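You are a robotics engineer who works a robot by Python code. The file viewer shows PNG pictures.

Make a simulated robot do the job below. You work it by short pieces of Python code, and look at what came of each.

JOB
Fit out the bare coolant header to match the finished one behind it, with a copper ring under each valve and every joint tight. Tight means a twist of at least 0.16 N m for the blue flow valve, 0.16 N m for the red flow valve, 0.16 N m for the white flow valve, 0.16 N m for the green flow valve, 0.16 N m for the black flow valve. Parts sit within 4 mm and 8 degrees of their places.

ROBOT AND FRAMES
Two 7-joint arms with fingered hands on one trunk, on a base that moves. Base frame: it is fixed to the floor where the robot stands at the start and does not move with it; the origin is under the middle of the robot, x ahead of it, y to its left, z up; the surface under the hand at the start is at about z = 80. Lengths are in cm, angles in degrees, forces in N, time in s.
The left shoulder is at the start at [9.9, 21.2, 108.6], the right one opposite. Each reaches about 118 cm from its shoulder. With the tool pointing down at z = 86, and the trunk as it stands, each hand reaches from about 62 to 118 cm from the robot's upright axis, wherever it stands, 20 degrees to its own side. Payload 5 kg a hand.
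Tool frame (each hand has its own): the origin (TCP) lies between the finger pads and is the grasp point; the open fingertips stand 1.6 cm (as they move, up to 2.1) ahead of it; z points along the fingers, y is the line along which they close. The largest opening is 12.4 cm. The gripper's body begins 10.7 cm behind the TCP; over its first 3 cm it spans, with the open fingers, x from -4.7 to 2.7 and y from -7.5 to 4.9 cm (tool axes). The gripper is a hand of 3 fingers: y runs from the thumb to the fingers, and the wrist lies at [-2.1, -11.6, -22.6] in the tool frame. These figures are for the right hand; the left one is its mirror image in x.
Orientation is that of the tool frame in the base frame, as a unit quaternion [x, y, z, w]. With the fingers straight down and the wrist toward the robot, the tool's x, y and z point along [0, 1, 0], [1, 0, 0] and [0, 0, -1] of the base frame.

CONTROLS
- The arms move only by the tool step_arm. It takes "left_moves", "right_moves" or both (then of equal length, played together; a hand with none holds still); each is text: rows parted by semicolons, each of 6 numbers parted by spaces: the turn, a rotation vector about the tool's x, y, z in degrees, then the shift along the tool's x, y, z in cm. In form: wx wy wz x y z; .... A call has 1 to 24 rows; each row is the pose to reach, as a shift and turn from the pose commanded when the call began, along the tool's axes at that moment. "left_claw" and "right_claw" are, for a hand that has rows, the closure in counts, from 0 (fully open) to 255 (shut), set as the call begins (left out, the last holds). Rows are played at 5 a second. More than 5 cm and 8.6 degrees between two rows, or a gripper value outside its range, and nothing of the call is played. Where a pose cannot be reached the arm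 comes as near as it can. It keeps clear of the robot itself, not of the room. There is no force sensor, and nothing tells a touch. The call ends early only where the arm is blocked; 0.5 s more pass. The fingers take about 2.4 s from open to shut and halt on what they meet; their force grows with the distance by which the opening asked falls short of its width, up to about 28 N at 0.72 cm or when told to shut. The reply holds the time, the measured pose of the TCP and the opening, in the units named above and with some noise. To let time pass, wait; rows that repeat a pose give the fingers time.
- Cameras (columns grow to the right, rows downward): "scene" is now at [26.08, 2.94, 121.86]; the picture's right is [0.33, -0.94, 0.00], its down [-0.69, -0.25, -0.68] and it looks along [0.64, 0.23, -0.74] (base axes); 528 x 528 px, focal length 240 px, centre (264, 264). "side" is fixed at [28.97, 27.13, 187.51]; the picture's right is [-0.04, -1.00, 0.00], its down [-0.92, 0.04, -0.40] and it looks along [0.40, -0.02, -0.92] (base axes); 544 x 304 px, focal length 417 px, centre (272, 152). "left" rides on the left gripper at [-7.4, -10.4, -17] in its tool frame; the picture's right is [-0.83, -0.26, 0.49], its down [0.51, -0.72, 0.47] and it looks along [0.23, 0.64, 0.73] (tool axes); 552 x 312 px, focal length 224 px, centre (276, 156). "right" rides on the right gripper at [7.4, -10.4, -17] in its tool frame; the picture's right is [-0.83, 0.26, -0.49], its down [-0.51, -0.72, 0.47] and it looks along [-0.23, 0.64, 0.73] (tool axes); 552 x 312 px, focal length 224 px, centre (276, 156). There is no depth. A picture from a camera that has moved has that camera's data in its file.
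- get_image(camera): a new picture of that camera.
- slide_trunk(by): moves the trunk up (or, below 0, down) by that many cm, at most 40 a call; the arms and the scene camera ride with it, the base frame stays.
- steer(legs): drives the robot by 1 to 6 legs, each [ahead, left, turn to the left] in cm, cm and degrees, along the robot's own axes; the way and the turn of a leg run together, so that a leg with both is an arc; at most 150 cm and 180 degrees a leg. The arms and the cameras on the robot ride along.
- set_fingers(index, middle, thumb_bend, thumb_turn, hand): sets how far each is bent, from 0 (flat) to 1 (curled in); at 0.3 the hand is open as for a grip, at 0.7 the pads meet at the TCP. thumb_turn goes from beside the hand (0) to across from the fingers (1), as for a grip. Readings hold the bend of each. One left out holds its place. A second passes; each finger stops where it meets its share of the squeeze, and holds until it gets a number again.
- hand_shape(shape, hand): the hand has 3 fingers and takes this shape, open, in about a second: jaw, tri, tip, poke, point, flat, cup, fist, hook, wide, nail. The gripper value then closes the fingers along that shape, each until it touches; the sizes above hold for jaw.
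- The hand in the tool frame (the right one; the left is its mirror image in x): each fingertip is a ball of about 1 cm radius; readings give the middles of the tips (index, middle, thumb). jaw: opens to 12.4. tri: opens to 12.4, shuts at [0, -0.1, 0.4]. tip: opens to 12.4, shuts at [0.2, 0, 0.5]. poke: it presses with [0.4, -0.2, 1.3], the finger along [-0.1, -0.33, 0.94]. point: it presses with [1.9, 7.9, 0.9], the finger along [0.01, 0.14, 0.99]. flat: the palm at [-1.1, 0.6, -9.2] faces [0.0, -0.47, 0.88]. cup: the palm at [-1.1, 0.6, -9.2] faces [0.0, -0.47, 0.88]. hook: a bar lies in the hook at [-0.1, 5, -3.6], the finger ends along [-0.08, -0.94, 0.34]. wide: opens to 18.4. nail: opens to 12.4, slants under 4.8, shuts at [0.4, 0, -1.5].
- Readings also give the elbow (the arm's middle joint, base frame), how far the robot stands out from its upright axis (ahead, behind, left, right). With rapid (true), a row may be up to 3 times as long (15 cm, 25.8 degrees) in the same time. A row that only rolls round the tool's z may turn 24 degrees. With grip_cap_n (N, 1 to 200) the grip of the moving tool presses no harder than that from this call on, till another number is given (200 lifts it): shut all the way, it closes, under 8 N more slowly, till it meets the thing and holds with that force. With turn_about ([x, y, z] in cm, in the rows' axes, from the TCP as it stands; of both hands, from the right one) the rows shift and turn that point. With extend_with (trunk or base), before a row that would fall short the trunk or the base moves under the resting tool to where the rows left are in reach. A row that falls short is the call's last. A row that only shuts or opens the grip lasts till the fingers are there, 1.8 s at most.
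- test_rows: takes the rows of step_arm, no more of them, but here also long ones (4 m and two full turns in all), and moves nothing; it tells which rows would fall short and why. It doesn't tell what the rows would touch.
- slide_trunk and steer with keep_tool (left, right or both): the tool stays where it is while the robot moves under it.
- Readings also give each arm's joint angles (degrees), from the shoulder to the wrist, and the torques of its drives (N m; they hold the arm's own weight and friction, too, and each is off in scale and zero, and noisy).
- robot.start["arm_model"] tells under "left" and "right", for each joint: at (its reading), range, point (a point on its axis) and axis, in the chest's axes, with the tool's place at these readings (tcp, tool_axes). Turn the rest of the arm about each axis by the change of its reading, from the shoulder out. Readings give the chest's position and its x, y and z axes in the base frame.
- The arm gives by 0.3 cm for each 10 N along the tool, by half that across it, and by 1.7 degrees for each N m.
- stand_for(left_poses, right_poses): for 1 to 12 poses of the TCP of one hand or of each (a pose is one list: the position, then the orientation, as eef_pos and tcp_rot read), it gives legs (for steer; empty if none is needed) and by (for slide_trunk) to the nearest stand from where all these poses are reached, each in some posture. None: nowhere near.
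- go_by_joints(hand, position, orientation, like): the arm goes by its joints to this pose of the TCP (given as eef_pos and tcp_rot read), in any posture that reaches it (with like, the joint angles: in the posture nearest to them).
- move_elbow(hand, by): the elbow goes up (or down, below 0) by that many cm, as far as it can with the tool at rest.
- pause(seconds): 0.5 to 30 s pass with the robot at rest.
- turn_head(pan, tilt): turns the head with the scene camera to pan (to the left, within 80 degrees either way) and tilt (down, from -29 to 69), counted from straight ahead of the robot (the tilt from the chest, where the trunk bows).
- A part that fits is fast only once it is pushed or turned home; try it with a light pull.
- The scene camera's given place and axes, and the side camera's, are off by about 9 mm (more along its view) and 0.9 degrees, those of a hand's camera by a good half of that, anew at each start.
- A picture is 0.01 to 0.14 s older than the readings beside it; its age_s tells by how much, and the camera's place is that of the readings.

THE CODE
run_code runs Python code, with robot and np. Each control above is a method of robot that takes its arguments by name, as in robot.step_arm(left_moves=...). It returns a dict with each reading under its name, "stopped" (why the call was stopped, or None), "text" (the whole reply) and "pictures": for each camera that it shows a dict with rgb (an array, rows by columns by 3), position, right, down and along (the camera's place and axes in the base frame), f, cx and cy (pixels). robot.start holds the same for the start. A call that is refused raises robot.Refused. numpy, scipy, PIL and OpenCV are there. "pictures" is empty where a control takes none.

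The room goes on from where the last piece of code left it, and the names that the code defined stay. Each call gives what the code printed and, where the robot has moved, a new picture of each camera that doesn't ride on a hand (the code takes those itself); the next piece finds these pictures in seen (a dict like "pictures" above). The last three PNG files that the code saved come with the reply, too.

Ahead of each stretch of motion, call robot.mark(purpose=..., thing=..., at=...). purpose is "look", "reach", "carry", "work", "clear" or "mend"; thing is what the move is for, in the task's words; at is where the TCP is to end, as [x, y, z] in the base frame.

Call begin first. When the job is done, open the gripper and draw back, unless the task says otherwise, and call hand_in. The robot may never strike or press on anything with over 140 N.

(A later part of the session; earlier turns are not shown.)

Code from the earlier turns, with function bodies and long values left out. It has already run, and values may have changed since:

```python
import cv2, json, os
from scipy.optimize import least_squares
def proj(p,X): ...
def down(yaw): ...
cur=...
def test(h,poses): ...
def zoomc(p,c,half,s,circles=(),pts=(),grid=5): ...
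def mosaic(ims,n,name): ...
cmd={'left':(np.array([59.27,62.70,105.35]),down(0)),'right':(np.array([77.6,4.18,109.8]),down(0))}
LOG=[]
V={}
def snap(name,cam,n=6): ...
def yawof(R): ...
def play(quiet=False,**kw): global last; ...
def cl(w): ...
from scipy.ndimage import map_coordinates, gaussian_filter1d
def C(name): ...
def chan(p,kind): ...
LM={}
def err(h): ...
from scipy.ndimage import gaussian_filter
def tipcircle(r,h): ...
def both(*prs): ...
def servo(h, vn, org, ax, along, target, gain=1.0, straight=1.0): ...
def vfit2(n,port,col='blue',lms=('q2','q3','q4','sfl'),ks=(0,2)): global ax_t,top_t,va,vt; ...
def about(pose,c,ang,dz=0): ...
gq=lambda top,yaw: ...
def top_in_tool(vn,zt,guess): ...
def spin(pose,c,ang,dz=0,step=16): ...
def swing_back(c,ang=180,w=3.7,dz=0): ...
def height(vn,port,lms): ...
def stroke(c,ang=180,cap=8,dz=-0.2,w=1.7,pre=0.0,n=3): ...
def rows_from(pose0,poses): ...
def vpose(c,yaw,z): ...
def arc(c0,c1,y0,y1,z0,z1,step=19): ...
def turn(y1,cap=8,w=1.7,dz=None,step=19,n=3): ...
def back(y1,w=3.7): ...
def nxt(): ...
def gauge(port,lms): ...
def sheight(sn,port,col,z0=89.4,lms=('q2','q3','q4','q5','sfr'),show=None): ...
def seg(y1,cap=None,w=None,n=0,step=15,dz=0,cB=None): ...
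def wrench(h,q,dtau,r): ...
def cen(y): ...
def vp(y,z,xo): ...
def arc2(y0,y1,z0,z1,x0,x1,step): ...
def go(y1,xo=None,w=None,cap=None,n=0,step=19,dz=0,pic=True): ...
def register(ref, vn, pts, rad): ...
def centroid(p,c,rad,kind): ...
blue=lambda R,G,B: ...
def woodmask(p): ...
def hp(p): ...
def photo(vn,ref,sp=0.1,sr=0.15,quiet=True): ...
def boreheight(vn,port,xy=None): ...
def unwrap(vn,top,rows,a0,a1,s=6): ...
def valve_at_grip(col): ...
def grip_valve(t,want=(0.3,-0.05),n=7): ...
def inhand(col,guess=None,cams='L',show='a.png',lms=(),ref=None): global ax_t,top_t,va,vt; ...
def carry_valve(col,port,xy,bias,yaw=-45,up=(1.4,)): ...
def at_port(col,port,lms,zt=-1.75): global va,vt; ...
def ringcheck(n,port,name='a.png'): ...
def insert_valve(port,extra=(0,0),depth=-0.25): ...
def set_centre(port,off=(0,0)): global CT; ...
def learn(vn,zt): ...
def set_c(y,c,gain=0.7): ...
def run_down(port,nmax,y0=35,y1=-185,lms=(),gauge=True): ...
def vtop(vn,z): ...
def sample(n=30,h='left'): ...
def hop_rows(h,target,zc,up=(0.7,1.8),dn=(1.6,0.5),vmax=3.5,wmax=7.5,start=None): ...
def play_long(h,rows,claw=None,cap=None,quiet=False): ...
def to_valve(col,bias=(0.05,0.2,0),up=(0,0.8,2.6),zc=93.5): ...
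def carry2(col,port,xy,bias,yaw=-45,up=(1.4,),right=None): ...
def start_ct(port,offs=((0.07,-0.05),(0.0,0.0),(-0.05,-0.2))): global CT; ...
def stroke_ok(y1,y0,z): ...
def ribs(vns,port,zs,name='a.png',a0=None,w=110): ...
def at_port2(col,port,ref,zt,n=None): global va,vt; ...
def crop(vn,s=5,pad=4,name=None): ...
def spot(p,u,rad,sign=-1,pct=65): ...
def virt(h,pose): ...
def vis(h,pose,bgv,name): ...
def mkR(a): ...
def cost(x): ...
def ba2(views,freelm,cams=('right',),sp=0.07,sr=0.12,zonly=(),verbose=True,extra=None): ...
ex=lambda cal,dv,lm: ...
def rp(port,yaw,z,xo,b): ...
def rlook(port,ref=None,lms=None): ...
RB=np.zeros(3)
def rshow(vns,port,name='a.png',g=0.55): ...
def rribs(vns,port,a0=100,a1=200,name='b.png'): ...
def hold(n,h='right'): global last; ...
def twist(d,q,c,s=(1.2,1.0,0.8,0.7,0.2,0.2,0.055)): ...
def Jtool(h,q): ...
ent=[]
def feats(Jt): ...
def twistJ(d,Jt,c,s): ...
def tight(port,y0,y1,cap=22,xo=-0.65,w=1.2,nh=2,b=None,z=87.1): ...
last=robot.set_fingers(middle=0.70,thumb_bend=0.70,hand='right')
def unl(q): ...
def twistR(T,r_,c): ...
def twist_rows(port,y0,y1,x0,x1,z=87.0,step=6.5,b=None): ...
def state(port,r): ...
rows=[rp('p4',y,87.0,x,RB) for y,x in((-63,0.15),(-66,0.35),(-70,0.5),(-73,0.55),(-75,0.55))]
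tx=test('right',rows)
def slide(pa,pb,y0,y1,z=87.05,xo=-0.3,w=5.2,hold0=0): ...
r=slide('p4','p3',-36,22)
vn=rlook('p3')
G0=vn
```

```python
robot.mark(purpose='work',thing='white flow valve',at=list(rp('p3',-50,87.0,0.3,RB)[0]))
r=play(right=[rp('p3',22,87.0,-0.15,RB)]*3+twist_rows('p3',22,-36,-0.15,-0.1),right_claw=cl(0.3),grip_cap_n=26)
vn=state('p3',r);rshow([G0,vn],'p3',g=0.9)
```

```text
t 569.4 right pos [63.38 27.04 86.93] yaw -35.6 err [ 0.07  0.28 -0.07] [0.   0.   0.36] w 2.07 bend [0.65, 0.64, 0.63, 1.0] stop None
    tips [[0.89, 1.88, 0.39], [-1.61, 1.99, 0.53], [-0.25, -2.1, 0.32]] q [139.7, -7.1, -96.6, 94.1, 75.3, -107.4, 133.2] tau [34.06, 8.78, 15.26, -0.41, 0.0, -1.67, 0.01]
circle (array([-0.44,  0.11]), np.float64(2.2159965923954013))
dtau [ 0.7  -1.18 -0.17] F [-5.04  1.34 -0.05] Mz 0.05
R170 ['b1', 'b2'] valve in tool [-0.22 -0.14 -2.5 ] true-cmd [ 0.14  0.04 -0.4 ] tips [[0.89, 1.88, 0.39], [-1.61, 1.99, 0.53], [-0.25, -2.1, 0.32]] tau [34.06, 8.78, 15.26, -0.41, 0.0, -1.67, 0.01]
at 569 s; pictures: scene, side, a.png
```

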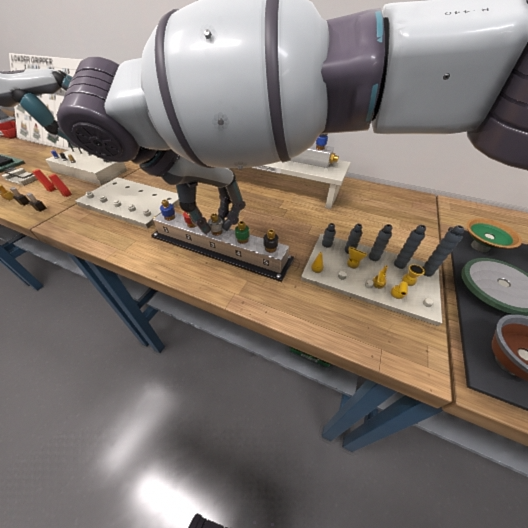

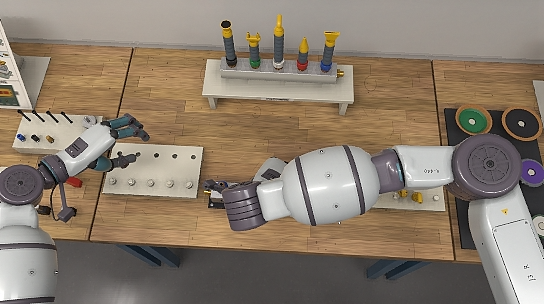

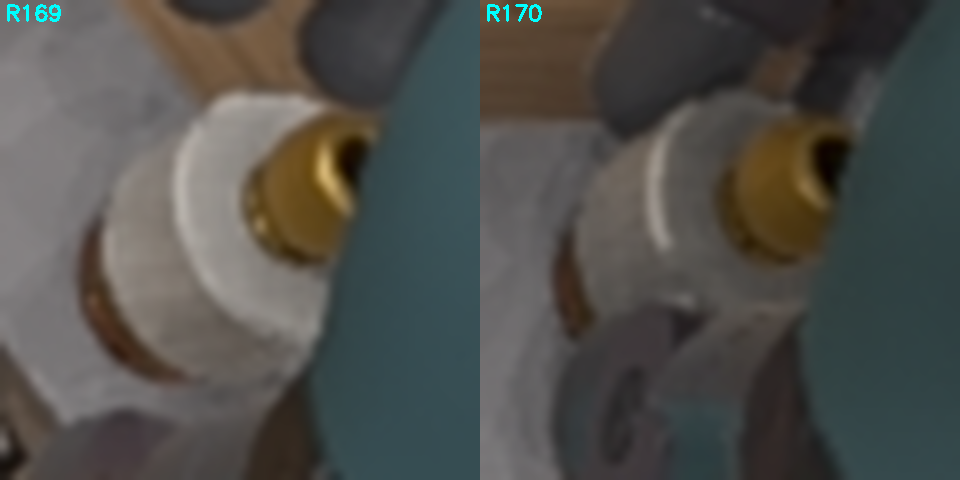

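```python
rows=[rp('p3',y,87.0,x,RB) for y,x in((-38,-0.05),(-43,0.1),(-48,0.28),(-53,0.43),(-57,0.52),(-59,0.55))]
cur['right']=cmd['right'];tx=test('right',rows);print(tx);assert tx.startswith('every')
r=play(right=rows)
vn=state('p3',r);rshow(['R170',vn],'p3',g=0.8);rribs(['R170',vn],'p3',20,140)
```

```text
every row is in reach
right fingertips at the last pose, as now bent (base frame): [[64.5, 25.3, 86.6], [62.4, 23.9, 86.5], [61.5, 28.1, 86.7]]
t 571.1 right pos [63.13 26.75 86.8 ] yaw -59.1 err [ 0.37  0.37 -0.2 ] [-0.05 -0.25 -0.15] w 2.08 bend [0.63, 0.67, 0.63, 1.0] stop None
    tips [[0.89, 2.08, 0.42], [-1.61, 1.55, 0.28], [0.1, -2.14, 0.24]] q [140.0, -11.2, -97.6, 86.0, 86.3, -114.3, 152.2] tau [34.07, 5.49, 15.8, 2.61, 2.81, -2.98, -0.53]
circle (array([0.01, 0.06]), np.float64(2.2021852294214086))
dtau [ 3.37 -2.3  -0.71] F [-15.99   2.02   0.04] Mz -0.03
R171 ['b1', 'b2'] valve in tool [ 0.22 -0.08 -2.42] true-cmd [ 0.31  0.14 -0.32] tips [[0.89, 2.08, 0.42], [-1.61, 1.55, 0.28], [0.1, -2.14, 0.24]] tau [34.07, 5.49, 15.8, 2.61, 2.81, -2.98, -0.53]
at 571 s; pictures: scene, side, a.png, b.png
```

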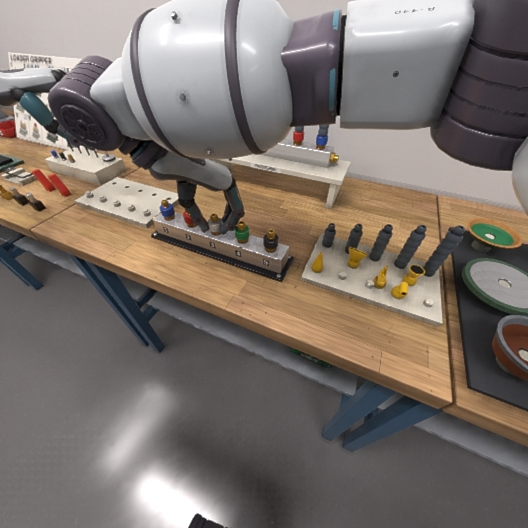

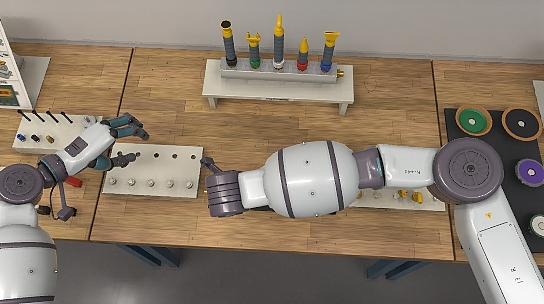

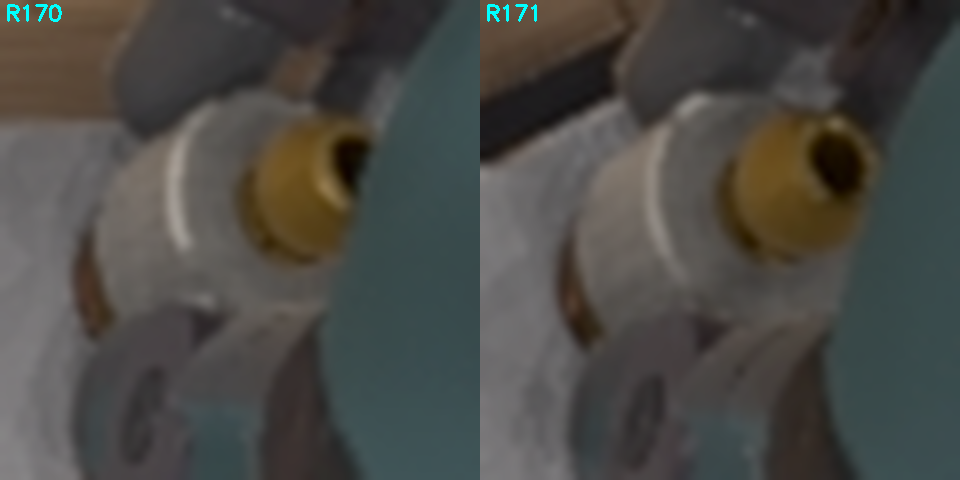

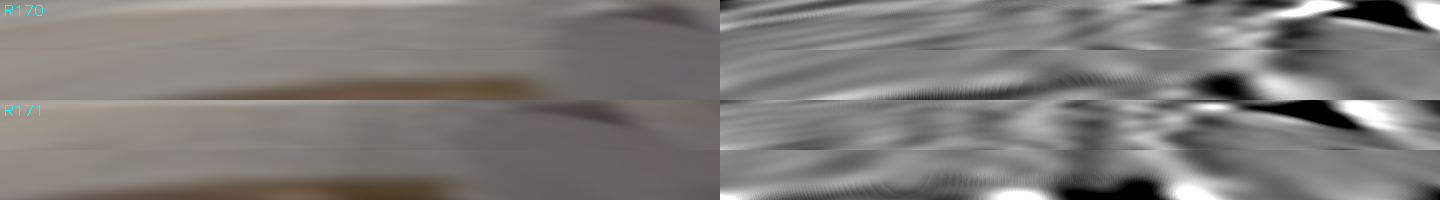

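```python
r=play(right=[rp('p3',y,87.05,x,RB) for y,x in((-59,0.0),(-57,-0.15),(-48,-0.15),(-30,-0.15),(-10,-0.15),(10,-0.15),(22,-0.15))],right_claw=cl(3.6))
vn=rlook('p3');G1=vn
r=play(right=[rp('p3',22,87.0,-0.2,RB)]*2+twist_rows('p3',22,-8,-0.2,-0.2),right_claw=cl(0.3),grip_cap_n=26)
vn=state('p3',r);rshow([G0,G1,vn],'p3',g=0.9);rribs([G0,G1,vn],'p3',80,200)
```

```text
t 572.9 right pos [63.26 26.94 87.25] yaw 22.0 err [0.06 0.08 0.2 ] [-0.13 -0.19  0.02] w 3.79 bend [0.59, 0.58, 0.57, 1.0] stop None
    tips [[0.93, 2.73, 0.5], [-1.57, 2.69, 0.52], [-0.01, -2.97, 0.28]] q [138.9, 6.5, -95.9, 108.0, 62.1, -76.7, 85.1] tau [35.58, 4.27, 17.8, 0.73, -1.09, 0.09, 0.16]
R172 ['b1', 'b2'] valve in tool [-0.24 -0.22 -2.  ] true-cmd [0.13 0.14 0.05] tips [[0.93, 2.73, 0.5], [-1.57, 2.69, 0.52], [-0.01, -2.97, 0.28]] tau [35.58, 4.27, 17.8, 0.73, -1.09, 0.09, 0.16]
t 575.6 right pos [63.26 27.32 86.99] yaw -7.3 err [-0.03  0.42 -0.01] [ 0.16 -0.01  0.71] w 1.77 bend [0.68, 0.63, 0.64, 1.0] stop None
    tips [[0.96, 1.43, 0.38], [-1.64, 1.96, 0.64], [0.47, -1.81, 0.26]] q [139.1, -0.7, -95.8, 103.0, 65.4, -94.7, 110.8] tau [36.57, 9.7, 14.49, 1.19, 0.63, -2.41, -0.28]
circle (array([-0.68,  0.02]), np.float64(2.162962108254318))
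dtau [ 1.43 -2.22 -0.46] F [-10.15  -2.15   0.17] Mz 0.04
R173 ['b1', 'b2'] valve in tool [-0.6  -0.06 -2.17] true-cmd [ 0.06  0.4  -0.07] tips [[0.96, 1.43, 0.38], [-1.64, 1.96, 0.64], [0.47, -1.81, 0.26]] tau [36.57, 9.7, 14.49, 1.19, 0.63, -2.41, -0.28]
at 576 s; pictures: scene, side, a.png, b.png
```

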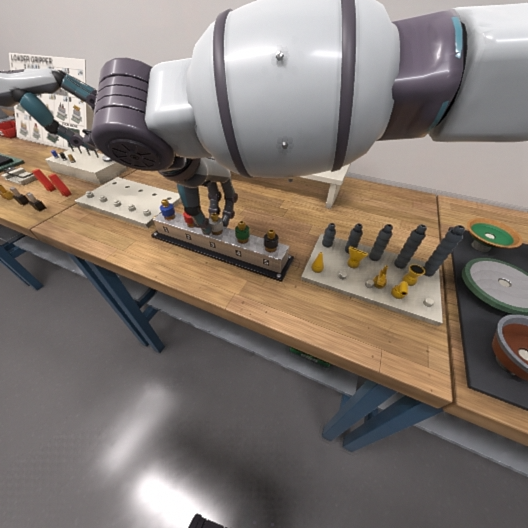

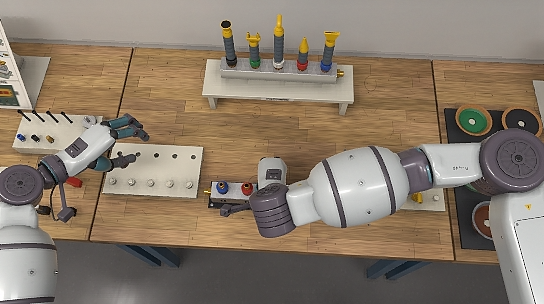

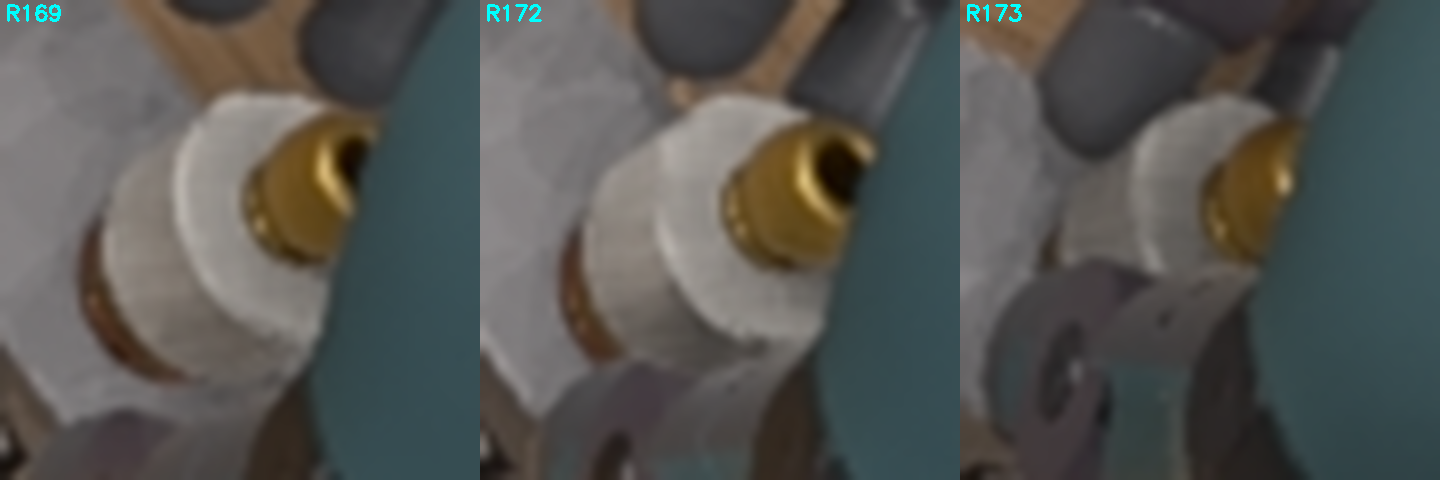

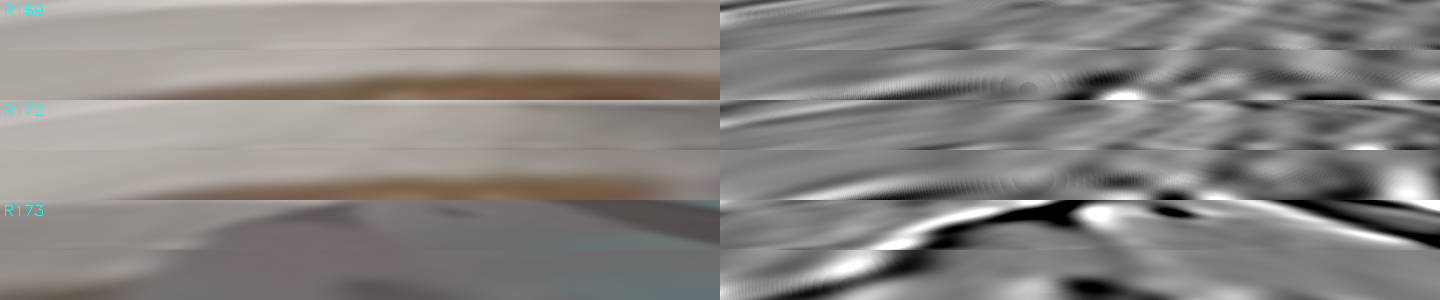

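```python
def lsnap(n=None):
    n=nxt() if n is None else n;vn='L%d'%n;snap(vn,'left',20);lreg(vn);return vn
def lreg(vn):
    # register on the header's left end, the tray and the wood against L151
    a=V['L151'];A=gaussian_filter(chan(a,'gray'),0.6);B=gaussian_filter(chan(V[vn],'gray'),0.6);hpf=lambda g:(g-gaussian_filter(g,4))/(gaussian_filter(g,4)+15)
    A=hpf(A);B=hpf(B);Y,X=np.mgrid[195:300,405:545];m=(Y>222)|((X>480)&(Y>160));X,Y=X[m],Y[m];Y2,X2=np.mgrid[70:200,290:400];X=np.r_[X,X2.ravel()[::3]];Y=np.r_[Y,Y2.ravel()[::3]]
    W=lambda x,X,Y:(X+x[0]-x[2]*(Y-200)/100,Y+x[1]+x[2]*(X-450)/100)
    def f(x): u,v=W(x,X,Y);return map_coordinates(B,[v,u],order=1)-A[Y,X]
    so=least_squares(f,[0.1,0.1,0],loss='soft_l1',f_scale=0.03,jac=lambda x:np.stack([(f(x+0.25*e)-f(x-0.25*e))*2 for e in np.eye(3)],1));x=so.x
    Yg,Xg=np.mgrid[:312,:552].astype(np.float32);u,v=W(x,Xg,Yg);V[vn]['reg']=cv2.remap(V[vn]['rgb'].astype(np.float32),u.astype(np.float32),v.astype(np.float32),cv2.INTER_LANCZOS4);V[vn]['shift']=x;return x
V['L151']['reg']=V['L151']['rgb'].astype(np.float32)
def lshow(vns,port,name='c.png',half=20,s=12,z=86.3,g=0.7):
    u=proj(C('L151'),np.r_[LM[port][:2],z]);ims=[]
    for vn in vns:
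        im=zoomc(dict(rgb=(255*(np.clip(V[vn]['reg'],0,255)/255)**g).astype(np.uint8)),u,half,s,grid=0);cv2.putText(im,vn,(5,20),0,0.7,(0,255,255),2);ims.append(im)
    mosaic(ims,min(3,len(ims)),name)
l1=lsnap(173);print(V[l1]['shift'],lreg('L154'));lshow(['L151','L154',l1],'p3')
```

```text
[ 0.22 -1.21 -0.26] [ 0.54 -0.6  -0.28]
at 576 s; pictures: c.png
```

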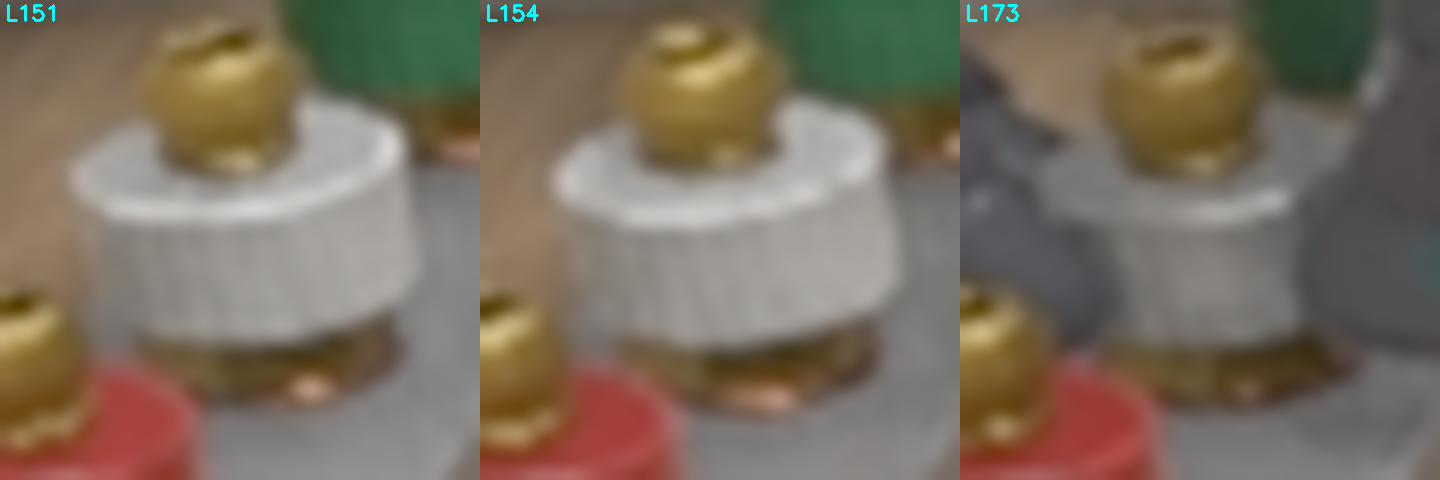

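```python
r=play(right=twist_rows('p3',-8,-30,-0.2,0.25,step=5.5))
vn=state('p3',r);l2=lsnap();lshow([l1,l2],'p3',half=16,s=18,z=85.8,g=0.55)
```

```text
t 577.0 right pos [63.55 27.43 87.  ] yaw -28.9 err [0.42 0.96 0.  ] [ 0.49 -0.38  1.08] w 1.95 bend [0.7, 0.61, 0.64, 1.0] stop None
    tips [[0.89, 1.22, 0.2], [-1.44, 2.3, 0.57], [0.41, -1.53, 0.23]] q [139.0, -5.7, -95.7, 96.5, 71.6, -105.3, 128.1] tau [32.68, 13.39, 8.99, 4.52, 4.0, -5.97, -1.42]
circle (array([-1.03,  0.14]), np.float64(2.2013885579654233))
dtau [ 4.73 -5.54 -1.6 ] F [-28.93  -0.33   0.12] Mz -0.38
R174 ['b1', 'b2'] valve in tool [-0.77 -0.01 -2.34] true-cmd [ 0.48  0.93 -0.23] tips [[0.89, 1.22, 0.2], [-1.44, 2.3, 0.57], [0.41, -1.53, 0.23]] tau [32.68, 13.39, 8.99, 4.52, 4.0, -5.97, -1.42]
at 577 s; pictures: scene, side, c.png
```

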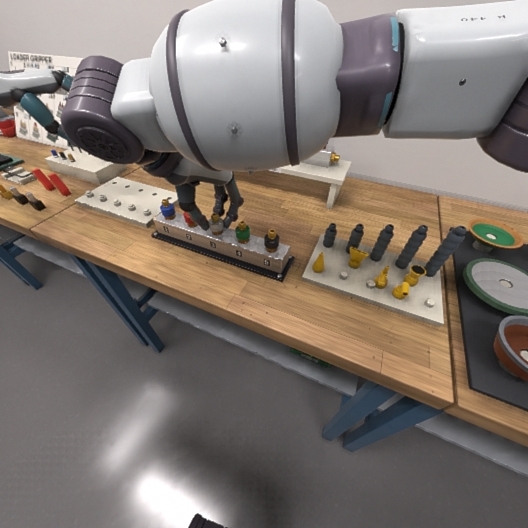

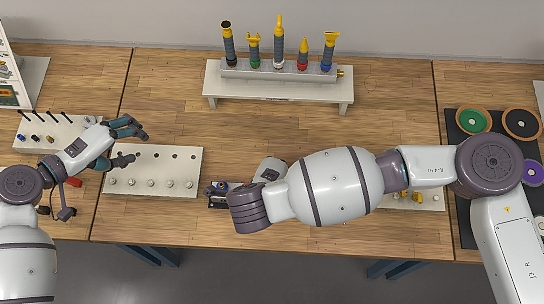

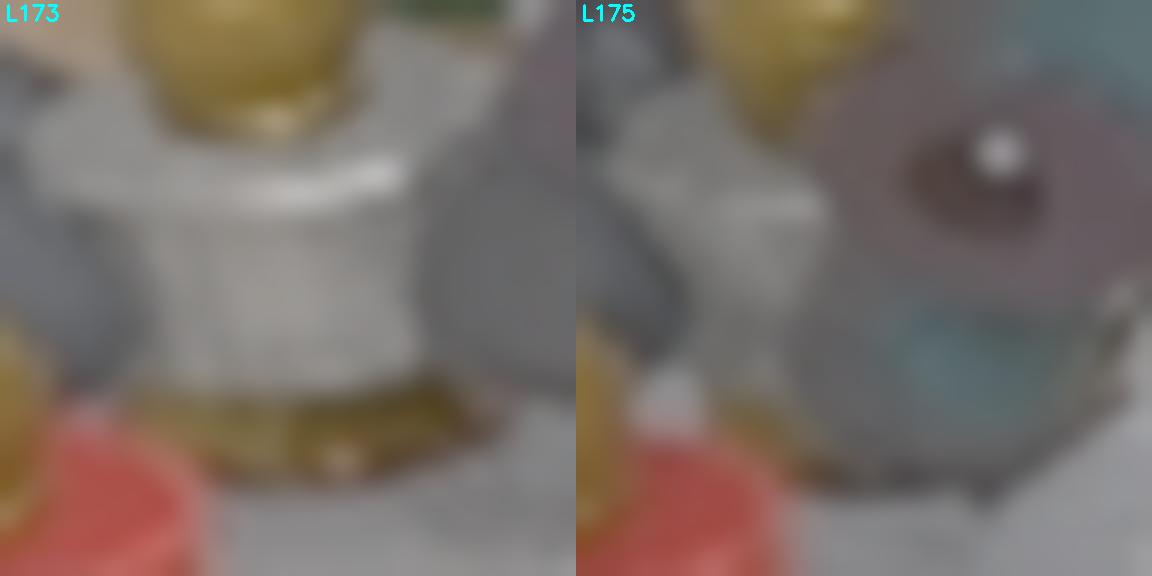

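```python
r=play(right=[rp('p3',y,87.0,x,RB) for y,x in((-30,-0.2),(-29,-0.55))],quiet=True)
r=play(right=[rp('p3',y,87.05,x,RB) for y,x in((-29,-0.3),(-24,-0.1),(-10,0),(6,0),(18,0),(22,0))],right_claw=cl(3.6))
vn=rlook('p3');G2=vn;l3=lsnap();lshow([l1,l3],'p3',half=16,s=18,z=85.8,g=0.55);rshow([G0,G1,vn],'p3',g=0.7);rribs([G0,G1,vn],'p3',80,200)
```

```text
t 579.1 right pos [63.05 26.67 87.2 ] yaw 21.9 err [-0.2  -0.06  0.15] [-0.22 -0.13 -0.14] w 3.49 bend [0.58, 0.58, 0.59, 1.0] stop None
    tips [[0.8, 2.84, 0.45], [-1.52, 2.81, 0.51], [-0.05, -2.91, 0.38]] q [139.0, 6.7, -95.8, 108.3, 62.2, -77.1, 85.3] tau [35.64, 4.38, 17.86, 1.04, -0.97, 0.25, 0.24]
R176 ['b1', 'b2'] valve in tool [-0.05 -0.02 -2.  ] true-cmd [-0.05  0.03  0.05] tips [[0.8, 2.84, 0.45], [-1.52, 2.81, 0.51], [-0.05, -2.91, 0.38]] tau [35.64, 4.38, 17.86, 1.04, -0.97, 0.25, 0.24]
at 579 s; pictures: scene, side, c.png, a.png, b.png
```

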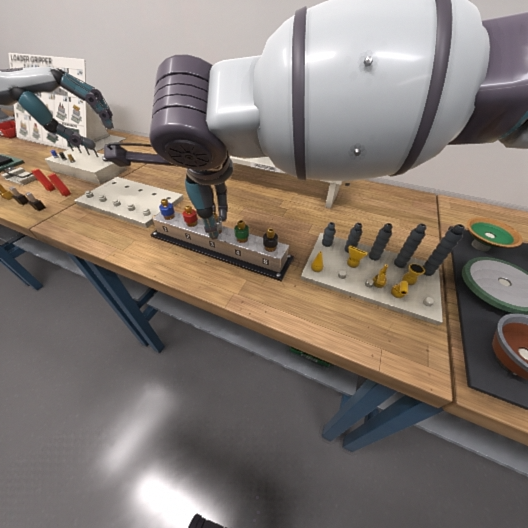

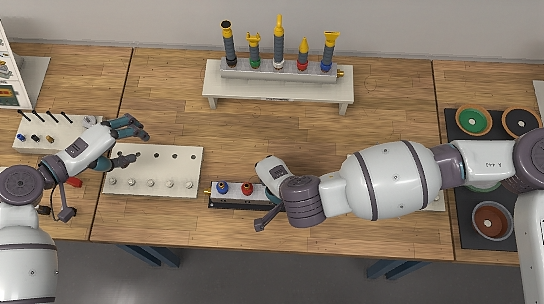

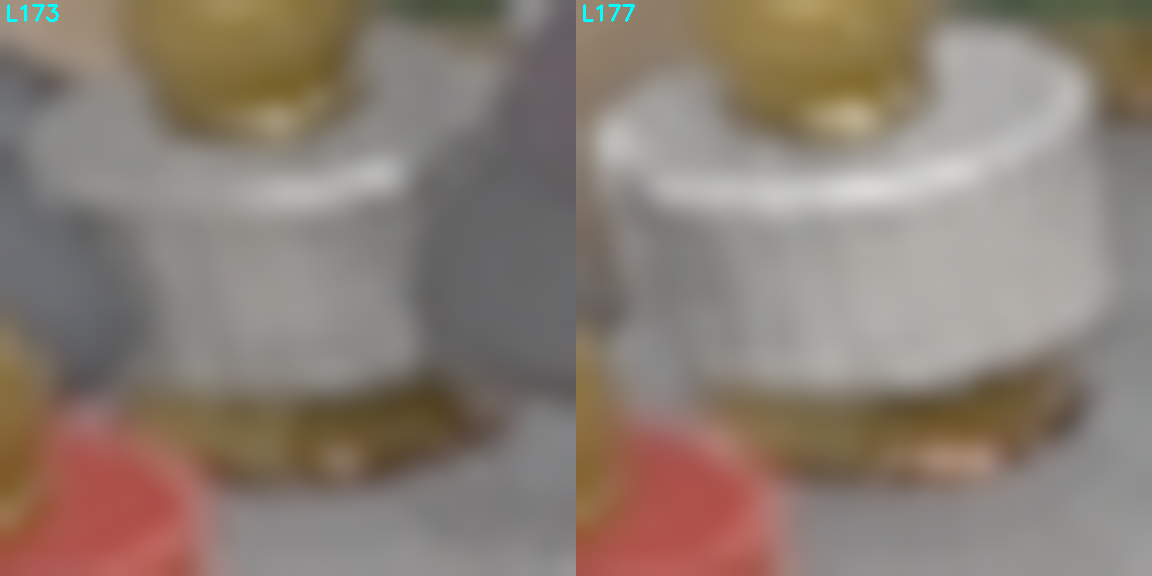

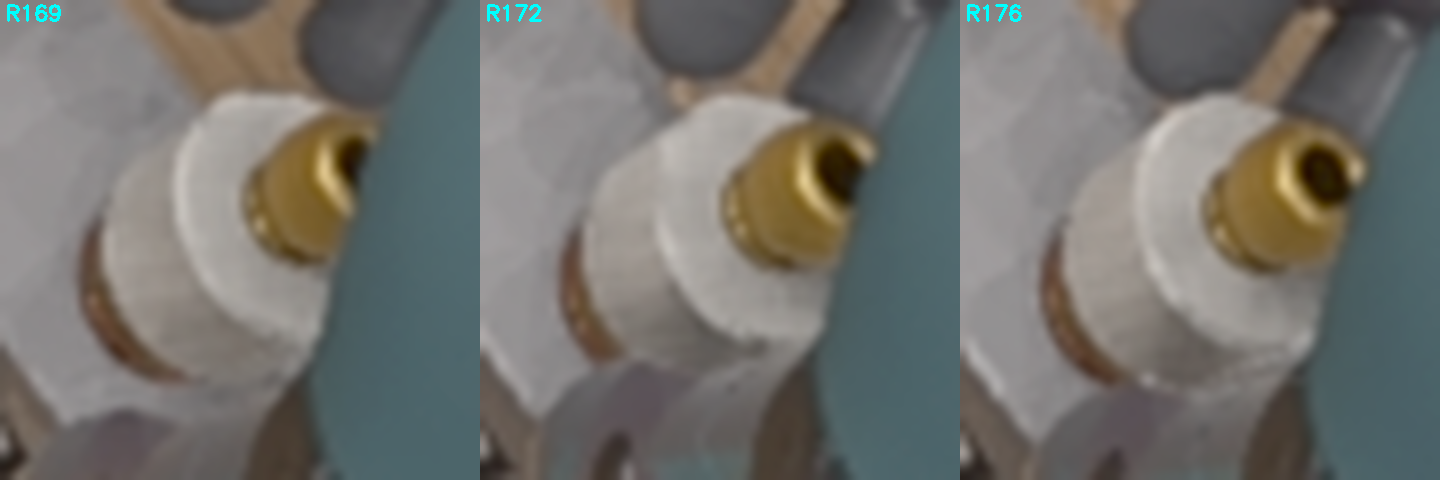

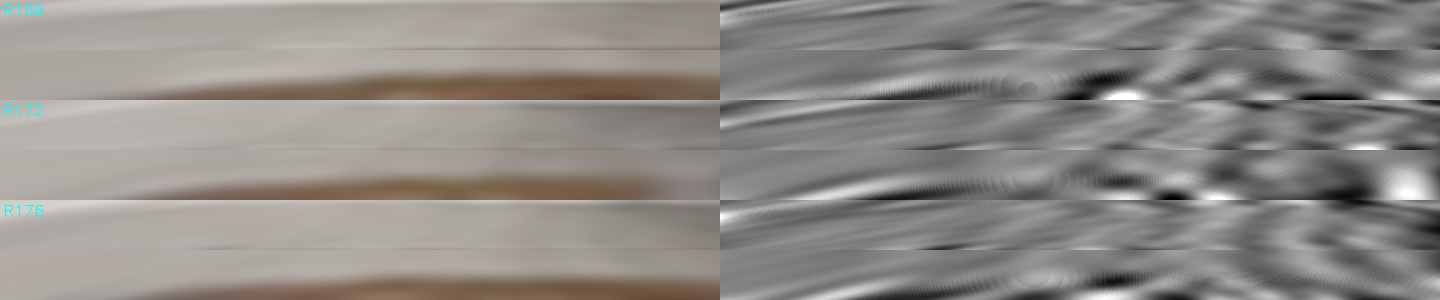

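```python
print([(round(r_['t'],1),a_.get('grip_cap_n'),a_.get('left_claw')) for r_,c_,a_ in LOG if 140<r_['t']<178 and ('grip_cap_n' in a_ or 'left_claw' in a_)])
r=play(right=[rp('p3',22,87.0,0.0,RB)]*2+twist_rows('p3',22,-5,0.0,-0.1,step=5.5),right_claw=cl(0.3),grip_cap_n=26)
vn=state('p3',r);l4=lsnap();lshow([l3,l4],'p3',half=16,s=18,z=85.8,g=0.55)
```

```text
[(141.0, 20, 179), (145.2, 8, 220), (150.2, 20, 179), (155.1, 8, 220), (159.9, 20, 179), (164.8, 8, 220), (169.8, 20, 179), (172.9, 9, 220), (177.0, 18, 228)]
t 581.6 right pos [63.34 26.87 86.85] yaw -4.4 err [ 0.07  0.07 -0.15] [ 0.07 -0.25  0.63] w 1.69 bend [0.65, 0.65, 0.63, 1.0] stop None
    tips [[1.06, 1.69, 0.53], [-1.54, 1.83, 0.51], [-0.65, -2.1, 0.3]] q [139.9, 0.3, -96.7, 104.2, 65.1, -92.2, 109.0] tau [37.1, 7.87, 16.46, -0.93, -0.77, -1.39, 0.14]
circle (array([-0.33,  0.04]), np.float64(2.161037681312666))
dtau [ 0.03 -1.23 -0.04] F [-4.2   1.59 -0.06] Mz 0.16
R178 ['b1', 'b2'] valve in tool [-0.23 -0.09 -2.23] true-cmd [ 0.06  0.13 -0.13] tips [[1.06, 1.69, 0.53], [-1.54, 1.83, 0.51], [-0.65, -2.1, 0.3]] tau [37.1, 7.87, 16.46, -0.93, -0.77, -1.39, 0.14]
at 582 s; pictures: scene, side, c.png
```

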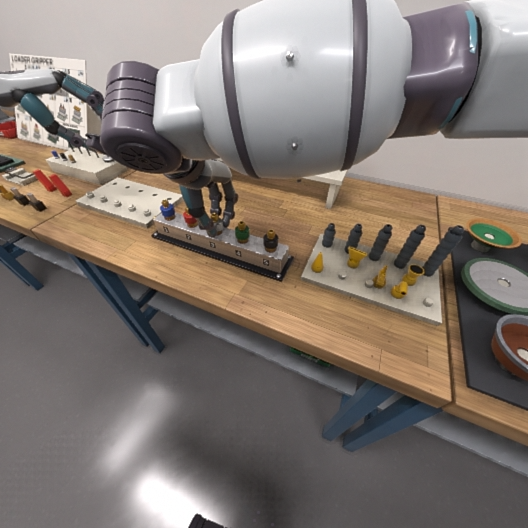

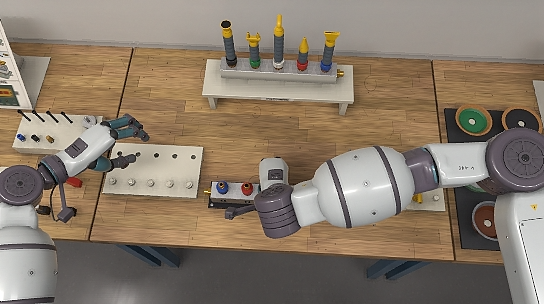

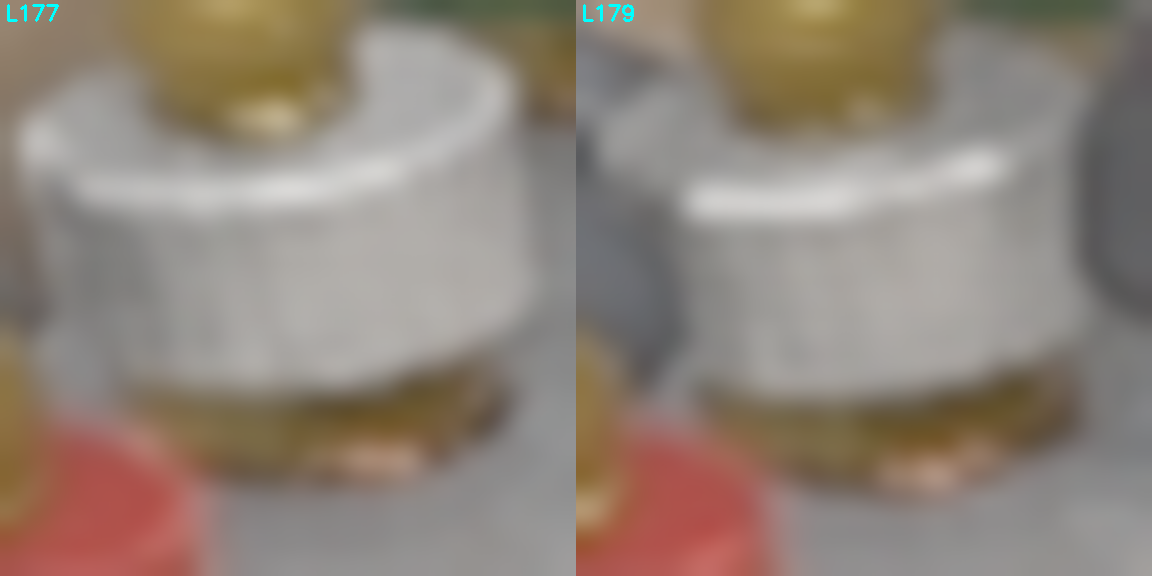

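```python
r=play(right=twist_rows('p3',-5,-22,-0.1,0.1,step=5))
TA=np.vstack([[r['right_joint torques']],hold(4)]);c=tipcircle(last,'right');print(c);twistR(TA,last,np.r_[c[0],0.4]);rA=last
vn=rlook('p3');l5=lsnap();lshow([l3,l4,l5],'p3',half=14,s=18,z=85.8,g=0.55)
```

```text
t 583.1 right pos [63.63 27.06 86.87] yaw -22.0 err [ 0.41  0.46 -0.13] [ 0.06 -0.1  -0.02] w 1.38 bend [0.7, 0.65, 0.74, 0.95] stop None
    tips [[1.03, 1.29, 0.29], [-1.55, 1.74, 0.4], [1.68, -0.02, -0.33]] q [139.0, -3.9, -95.8, 98.9, 69.3, -102.3, 122.3] tau [34.61, 4.51, 16.08, 5.0, 2.59, -2.69, -1.02]
583.6 [34.78, 4.85, 15.87, 6.07, 2.77, -2.68, -0.94] [[1.03, 1.29, 0.29], [-1.58, 1.72, 0.51], [1.69, 0.08, -0.33]] [63.61, 27.07, 86.87]
584.1 [34.0, 5.71, 17.46, 5.14, 2.64, -2.74, -0.86] [[1.03, 1.29, 0.29], [-1.58, 1.72, 0.51], [1.69, 0.08, -0.33]] [63.61, 27.07, 86.87]
584.6 [34.77, 4.14, 15.59, 4.8, 2.64, -2.71, -0.73] [[1.03, 1.29, 0.29], [-1.58, 1.72, 0.51], [1.69, 0.08, -0.33]] [63.61, 27.07, 86.87]
585.1 [34.15, 3.91, 16.38, 6.08, 2.67, -2.78, -0.92] [[1.03, 1.29, 0.29], [-1.58, 1.72, 0.51], [1.69, 0.08, -0.33]] [63.61, 27.07, 86.87]
(array([-0.58, -0.38]), np.float64(2.3200908098902753))
dtau [ 3.42 -2.37 -1.07] F [-15.81  -6.29   0.44] Mz -0.28
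R180 ['b1', 'b2'] valve in tool [-0.47 -0.42 -2.38] true-cmd [ 0.56  0.38 -0.28] tips [[1.03, 1.29, 0.29], [-1.58, 1.72, 0.51], [1.69, 0.08, -0.33]] tau [34.15, 3.91, 16.38, 6.08, 2.67, -2.78, -0.92]
at 585 s; pictures: scene, side, c.png
```

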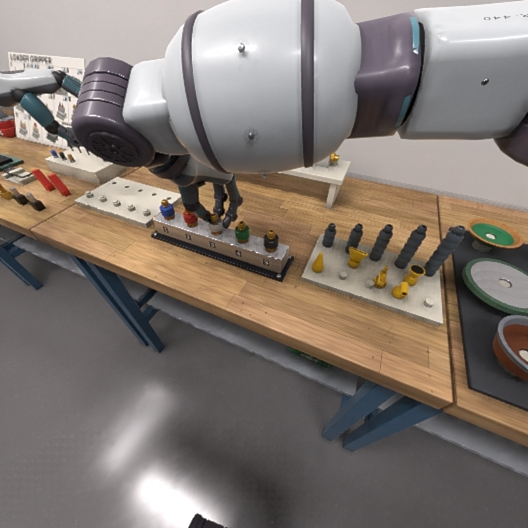

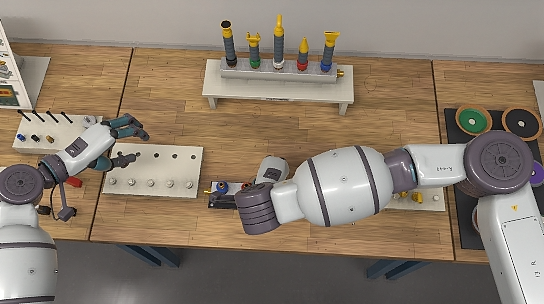

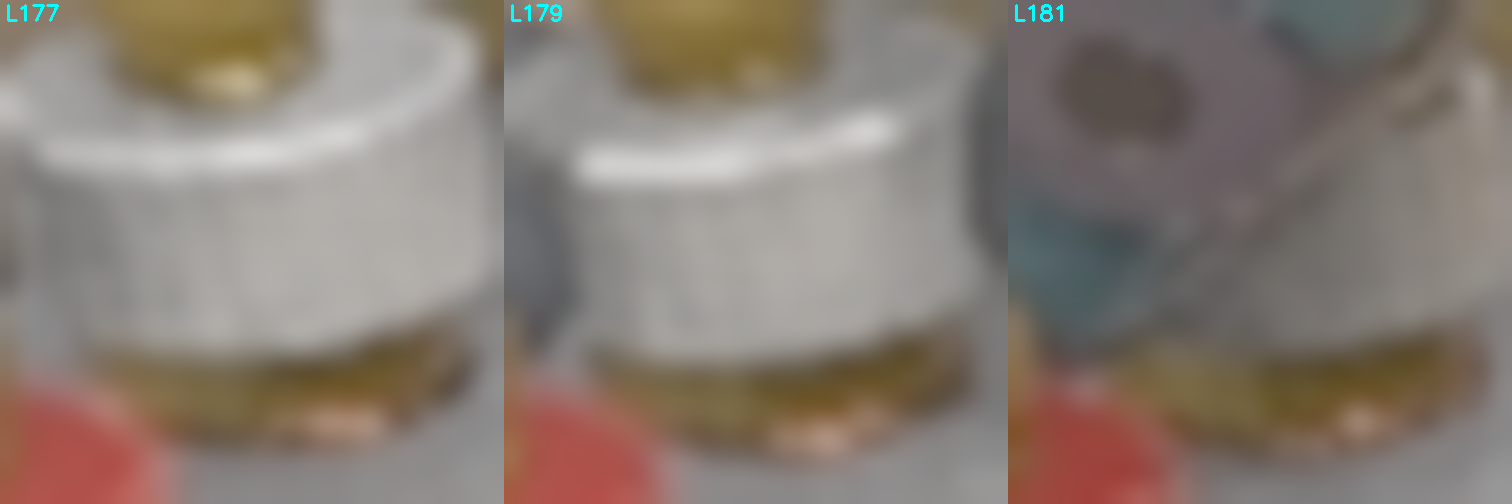

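```python
np.set_printoptions(linewidth=200)
print('left')
for e in ent[::1]:
    if e[2]>3.3 and e[0]>130: print(round(e[0]),round(e[1]),np.round(e[5][2:6,4],2),np.round(e[5][2:6,5],2),e[4][4:])
print('right')
for r_,c_,a_ in LOG:
    if r_['t']>514 and r_['right_grip_width']>3.4: J=Jtool('right',r_['right_joint angles']);print(round(r_['t']),round(yawof(c_['right'][1])),np.round(J[2:6,4],2),np.round(J[2:6,5],2),r_['right_joint torques'][4:])
for v in('R1','R2'): J=Jtool('right',V[v]['r']['right_joint angles']);print(v,np.round(J[2:6,4],2),np.round(J[2:6,5],2))
print(robot.start['arm_model']['left'])
```

```text
left
132 45 [ 0.12  0.98  0.15 -0.1 ] [ 0.    0.18 -0.79  0.59] [-1.37 -0.08 -0.13]
141 90 [ 0.08  0.57  0.77 -0.27] [ 0.08  0.8  -0.47  0.36] [-0.79 -1.46  0.04]
150 90 [ 0.08  0.58  0.75 -0.34] [ 0.08  0.81 -0.47  0.35] [-0.7  -1.03 -0.04]
160 90 [ 0.08  0.57  0.74 -0.35] [ 0.08  0.82 -0.46  0.35] [-0.95 -1.22 -0.04]
170 90 [ 0.08  0.57  0.74 -0.36] [ 0.08  0.82 -0.46  0.35] [-1.04 -1.21  0.01]
180 -160 [-0.07 -0.73  0.64 -0.25] [ 0.09  0.67  0.59 -0.44] [ 1.3  -1.42  0.08]
183 30 [ 0.11  0.96 -0.18 -0.21] [-0.02 -0.02 -0.8   0.6 ] [-1.2   0.23 -0.03]
194 90 [ 0.08  0.56  0.72 -0.4 ] [ 0.09  0.82 -0.45  0.34] [-0.79 -1.27  0.09]
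198 53 [ 0.11  0.91  0.26 -0.32] [ 0.03  0.4  -0.73  0.55] [-1.27 -0.47  0.16]
199 90 [ 0.08  0.57  0.72 -0.39] [ 0.09  0.82 -0.46  0.34] [-0.83 -1.32 -0.1 ]
201 45 [ 0.12  0.99  0.06 -0.13] [-0.    0.12 -0.79  0.6 ] [-1.37  0.25  0.12]
208 -25 [-0.08 -0.57 -0.74  0.37] [-0.09 -0.82  0.46 -0.35] [1.35 1.52 0.08]
220 -160 [-0.09 -0.85  0.51  0.15] [ 0.06  0.36  0.75 -0.56] [ 1.58 -0.71 -0.03]
223 35 [0.12 0.99 0.12 0.07] [-0.01  0.05 -0.8   0.6 ] [-1.56  0.16 -0.11]
230 35 [ 0.12  0.99  0.11 -0.02] [-0.    0.11 -0.79  0.6 ] [-1.61  0.14 -0.11]
238 35 [ 0.12  0.99  0.12 -0.05] [-0.    0.13 -0.79  0.6 ] [-1.4   0.1  -0.09]
247 35 [ 0.12  0.99  0.12 -0.06] [-0.    0.13 -0.79  0.6 ] [-1.52  0.18  0.06]
256 35 [ 0.12  0.99  0.12 -0.05] [-0.    0.13 -0.79  0.6 ] [-1.22  0.15  0.02]
264 35 [ 0.12  0.99  0.12 -0.04] [-0.    0.12 -0.79  0.6 ] [-1.44  0.17  0.11]
273 35 [ 0.12  0.99  0.12 -0.04] [-0.    0.12 -0.79  0.6 ] [-1.49 -0.08 -0.12]
281 35 [ 0.12  0.99  0.12 -0.05] [-0.    0.12 -0.79  0.6 ] [-1.87  0.34  0.06]
289 35 [ 0.12  0.99  0.11 -0.04] [-0.    0.11 -0.79  0.6 ] [-1.51  0.06 -0.12]
298 -96 [-0.12 -1.   -0.08  0.04] [ 0.01 -0.09  0.8  -0.6 ] [ 1.9   0.01 -0.02]
301 -25 [-0.05 -0.3  -0.95 -0.07] [-0.1  -0.92  0.31 -0.23] [ 1.05  1.7  -0.13]
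316 -180 [-0.07 -0.75  0.66 -0.04] [ 0.08  0.59  0.64 -0.49] [ 1.26 -1.13  0.02]
318 35 [ 0.12  0.96  0.27 -0.06] [ 0.01  0.25 -0.77  0.58] [-1.63 -0.15  0.03]
327 35 [ 0.12  0.96  0.27 -0.06] [ 0.01  0.25 -0.77  0.58] [-1.5  -0.22 -0.01]
336 35 [ 0.12  0.96  0.27 -0.1 ] [ 0.02  0.27 -0.77  0.58] [-1.58 -0.15  0.04]
345 35 [ 0.12  0.96  0.27 -0.07] [ 0.01  0.26 -0.77  0.58] [-1.41 -0.08  0.23]
353 35 [ 0.12  0.96  0.26 -0.14] [ 0.02  0.29 -0.76  0.58] [-1.35 -0.2  -0.02]
362 35 [ 0.12  0.96  0.27 -0.08] [ 0.01  0.26 -0.77  0.58] [-1.62 -0.27  0.05]
371 -96 [-0.12 -0.97 -0.26  0.03] [-0.01 -0.23  0.78 -0.59] [ 1.83  0.25 -0.03]
373 -25 [-0.03 -0.07 -1.   -0.07] [-0.11 -1.    0.07 -0.05] [0.57 2.04 0.02]
386 -180 [-0.08 -0.82  0.57 -0.02] [ 0.07  0.49  0.7  -0.52] [ 1.53 -1.05  0.07]
389 35 [ 0.11  0.9   0.41 -0.11] [ 0.03  0.4  -0.73  0.55] [-1.55 -0.57 -0.11]
398 35 [ 0.11  0.9   0.4  -0.14] [ 0.03  0.41 -0.73  0.55] [-1.16 -0.45  0.02]
407 35 [ 0.11  0.9   0.4  -0.15] [ 0.03  0.41 -0.73  0.55] [-1.36 -0.62 -0.05]
416 35 [ 0.11  0.9   0.4  -0.17] [ 0.03  0.42 -0.72  0.55] [-1.33 -0.51  0.03]
424 35 [ 0.11  0.9   0.41 -0.14] [ 0.03  0.42 -0.73  0.55] [-1.17 -0.54  0.03]
433 35 [ 0.11  0.9   0.4  -0.14] [ 0.03  0.41 -0.73  0.55] [-1.38 -0.35  0.14]
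442 -96 [-0.12 -0.98 -0.15  0.09] [-0.   -0.18  0.79 -0.59] [1.88 0.33 0.  ]
445 -25 [-0.07 -0.41 -0.91 -0.04] [-0.09 -0.86  0.4  -0.3 ] [ 1.1   1.79 -0.09]
457 -180 [-0.09 -0.88  0.48 -0.  ] [ 0.06  0.41  0.73 -0.55] [ 1.69 -0.81 -0.02]
460 35 [ 0.11  0.84  0.52 -0.16] [ 0.05  0.52 -0.68  0.51] [-1.45 -0.52  0.17]
469 35 [ 0.11  0.84  0.52 -0.16] [ 0.05  0.52 -0.68  0.52] [-1.33 -0.69  0.07]
478 35 [ 0.11  0.84  0.51 -0.18] [ 0.05  0.53 -0.68  0.51] [-1.26 -0.67 -0.02]
487 35 [ 0.11  0.84  0.52 -0.17] [ 0.05  0.53 -0.68  0.51] [-1.22 -0.7  -0.02]
495 35 [ 0.11  0.84  0.51 -0.19] [ 0.05  0.53 -0.68  0.51] [-1.27 -0.74 -0.12]
504 35 [ 0.11  0.84  0.51 -0.17] [ 0.05  0.52 -0.68  0.51] [-1.26 -0.63 -0.01]
right
515 15 [ 0.11  0.98  0.05 -0.19] [-0.03 -0.16  0.79 -0.59] [-0.86, 0.37, 0.2]
517 15 [ 0.11  0.99  0.04 -0.13] [-0.03 -0.12  0.79 -0.6 ] [-0.95, 0.29, 0.19]
526 -42 [ 0.08  0.59 -0.76  0.27] [ 0.08  0.79  0.49 -0.37] [-0.66, -0.63, 0.04]
530 15 [0.11 0.96 0.1  0.25] [-0.01  0.07  0.8  -0.6 ] [-0.56, -0.05, 0.04]
536 15 [0.11 0.96 0.09 0.25] [-0.01  0.07  0.8  -0.6 ] [-0.74, 0.23, 0.18]
537 15 [0.11 0.96 0.09 0.25] [-0.01  0.08  0.8  -0.6 ] [-0.8, 0.08, 0.19]
543 15 [0.11 0.97 0.1  0.24] [-0.01  0.06  0.8  -0.6 ] [-0.88, 0.01, 0.38]
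555 20 [0.11 0.95 0.18 0.24] [-0.02 -0.    0.8  -0.6 ] [-0.97, 0.17, 0.42]
564 -36 [ 0.09  0.67 -0.7   0.24] [ 0.07  0.72  0.55 -0.42] [-0.67, -0.57, 0.28]
566 22 [0.11 0.95 0.21 0.23] [-0.02 -0.03  0.8  -0.6 ] [-0.98, 0.06, 0.2]
573 22 [0.11 0.97 0.2  0.13] [-0.03 -0.09  0.8  -0.6 ] [-1.09, 0.09, 0.16]
579 22 [0.11 0.97 0.2  0.13] [-0.03 -0.08  0.8  -0.6 ] [-0.97, 0.25, 0.24]
R1 [ 0.09  0.78  0.12 -0.62] [-0.07 -0.52  0.68 -0.51]
R2 [ 0.1   0.89  0.28 -0.37] [-0.07 -0.45  0.71 -0.54]
{'at': [42.19, 76.0, 32.5, 106.5, 78.74, -94.11, 8.72], 'range': [[-66.0, 170.0], [-23.0, 147.0], [-147.0, 147.0], [2.0, 144.0], [-164.0, 164.0], [-115.0, 115.0], [-172.0, 172.0]], 'point': [[2.0, 12.79, 0.0], [2.0, 21.17, 0.0], [4.33, 35.1, -2.57], [10.76, 68.06, -5.15], [14.67, 69.4, 8.83], [21.19, 64.87, 37.79], [26.45, 64.86, 36.19]], 'axis': [[0.0, -1.0, 0.0], [0.7409, 0.0, 0.6716], [-0.1625, -0.9703, 0.1792], [0.9477, -0.204, -0.2454], [-0.2172, 0.151, -0.9644], [-0.0442, -0.9885, -0.1448], [-0.957, 0.0003, 0.29]], 'slides': [False, False, False, False, False, False, False], 'tcp': [43.84, 62.72, 26.41], 'tool_axes': [[0.0003, 1.0, -0.0003], [0.8075, 0.0, 0.5898], [0.5898, -0.0004, -0.8075]]}
at 585 s; pictures: none, as the robot has not moved
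```

```python
r=play(right=[rp('p3',y,87.0,x,RB) for y,x in((-22,-0.7),(-22,-1.3))],quiet=True)
r=play(right=[rp('p3',y,87.05,x,RB) for y,x in((-22,-1.4),(-22,-1.3),(-17,-0.9),(-9,-0.5),(-1,-0.25),(7,-0.15),(15,-0.15),(20,-0.15))],right_claw=cl(3.8))
vn=rlook('p3');l6=lsnap();lshow([l3,l4,l6],'p3',half=14,s=18,z=85.8,g=0.55)
```

```text
t 588.2 right pos [63.03 26.91 87.17] yaw 20.2 err [-0.17  0.05  0.12] [ 0.03 -0.16  0.2 ] w 3.7 bend [0.58, 0.58, 0.58, 1.0] stop None
    tips [[0.93, 2.91, 0.53], [-1.5, 2.88, 0.51], [0.06, -3.0, 0.33]] q [139.3, 6.2, -96.3, 108.2, 62.1, -77.6, 87.5] tau [35.62, 4.98, 16.97, -0.88, -0.98, 0.21, 0.3]
R182 ['b1', 'b2'] valve in tool [-0.24  0.04 -1.99] true-cmd [-0.12  0.05  0.06] tips [[0.93, 2.91, 0.53], [-1.5, 2.88, 0.51], [0.06, -3.0, 0.33]] tau [35.62, 4.98, 16.97, -0.88, -0.98, 0.21, 0.3]
at 588 s; pictures: scene, side, c.png
```

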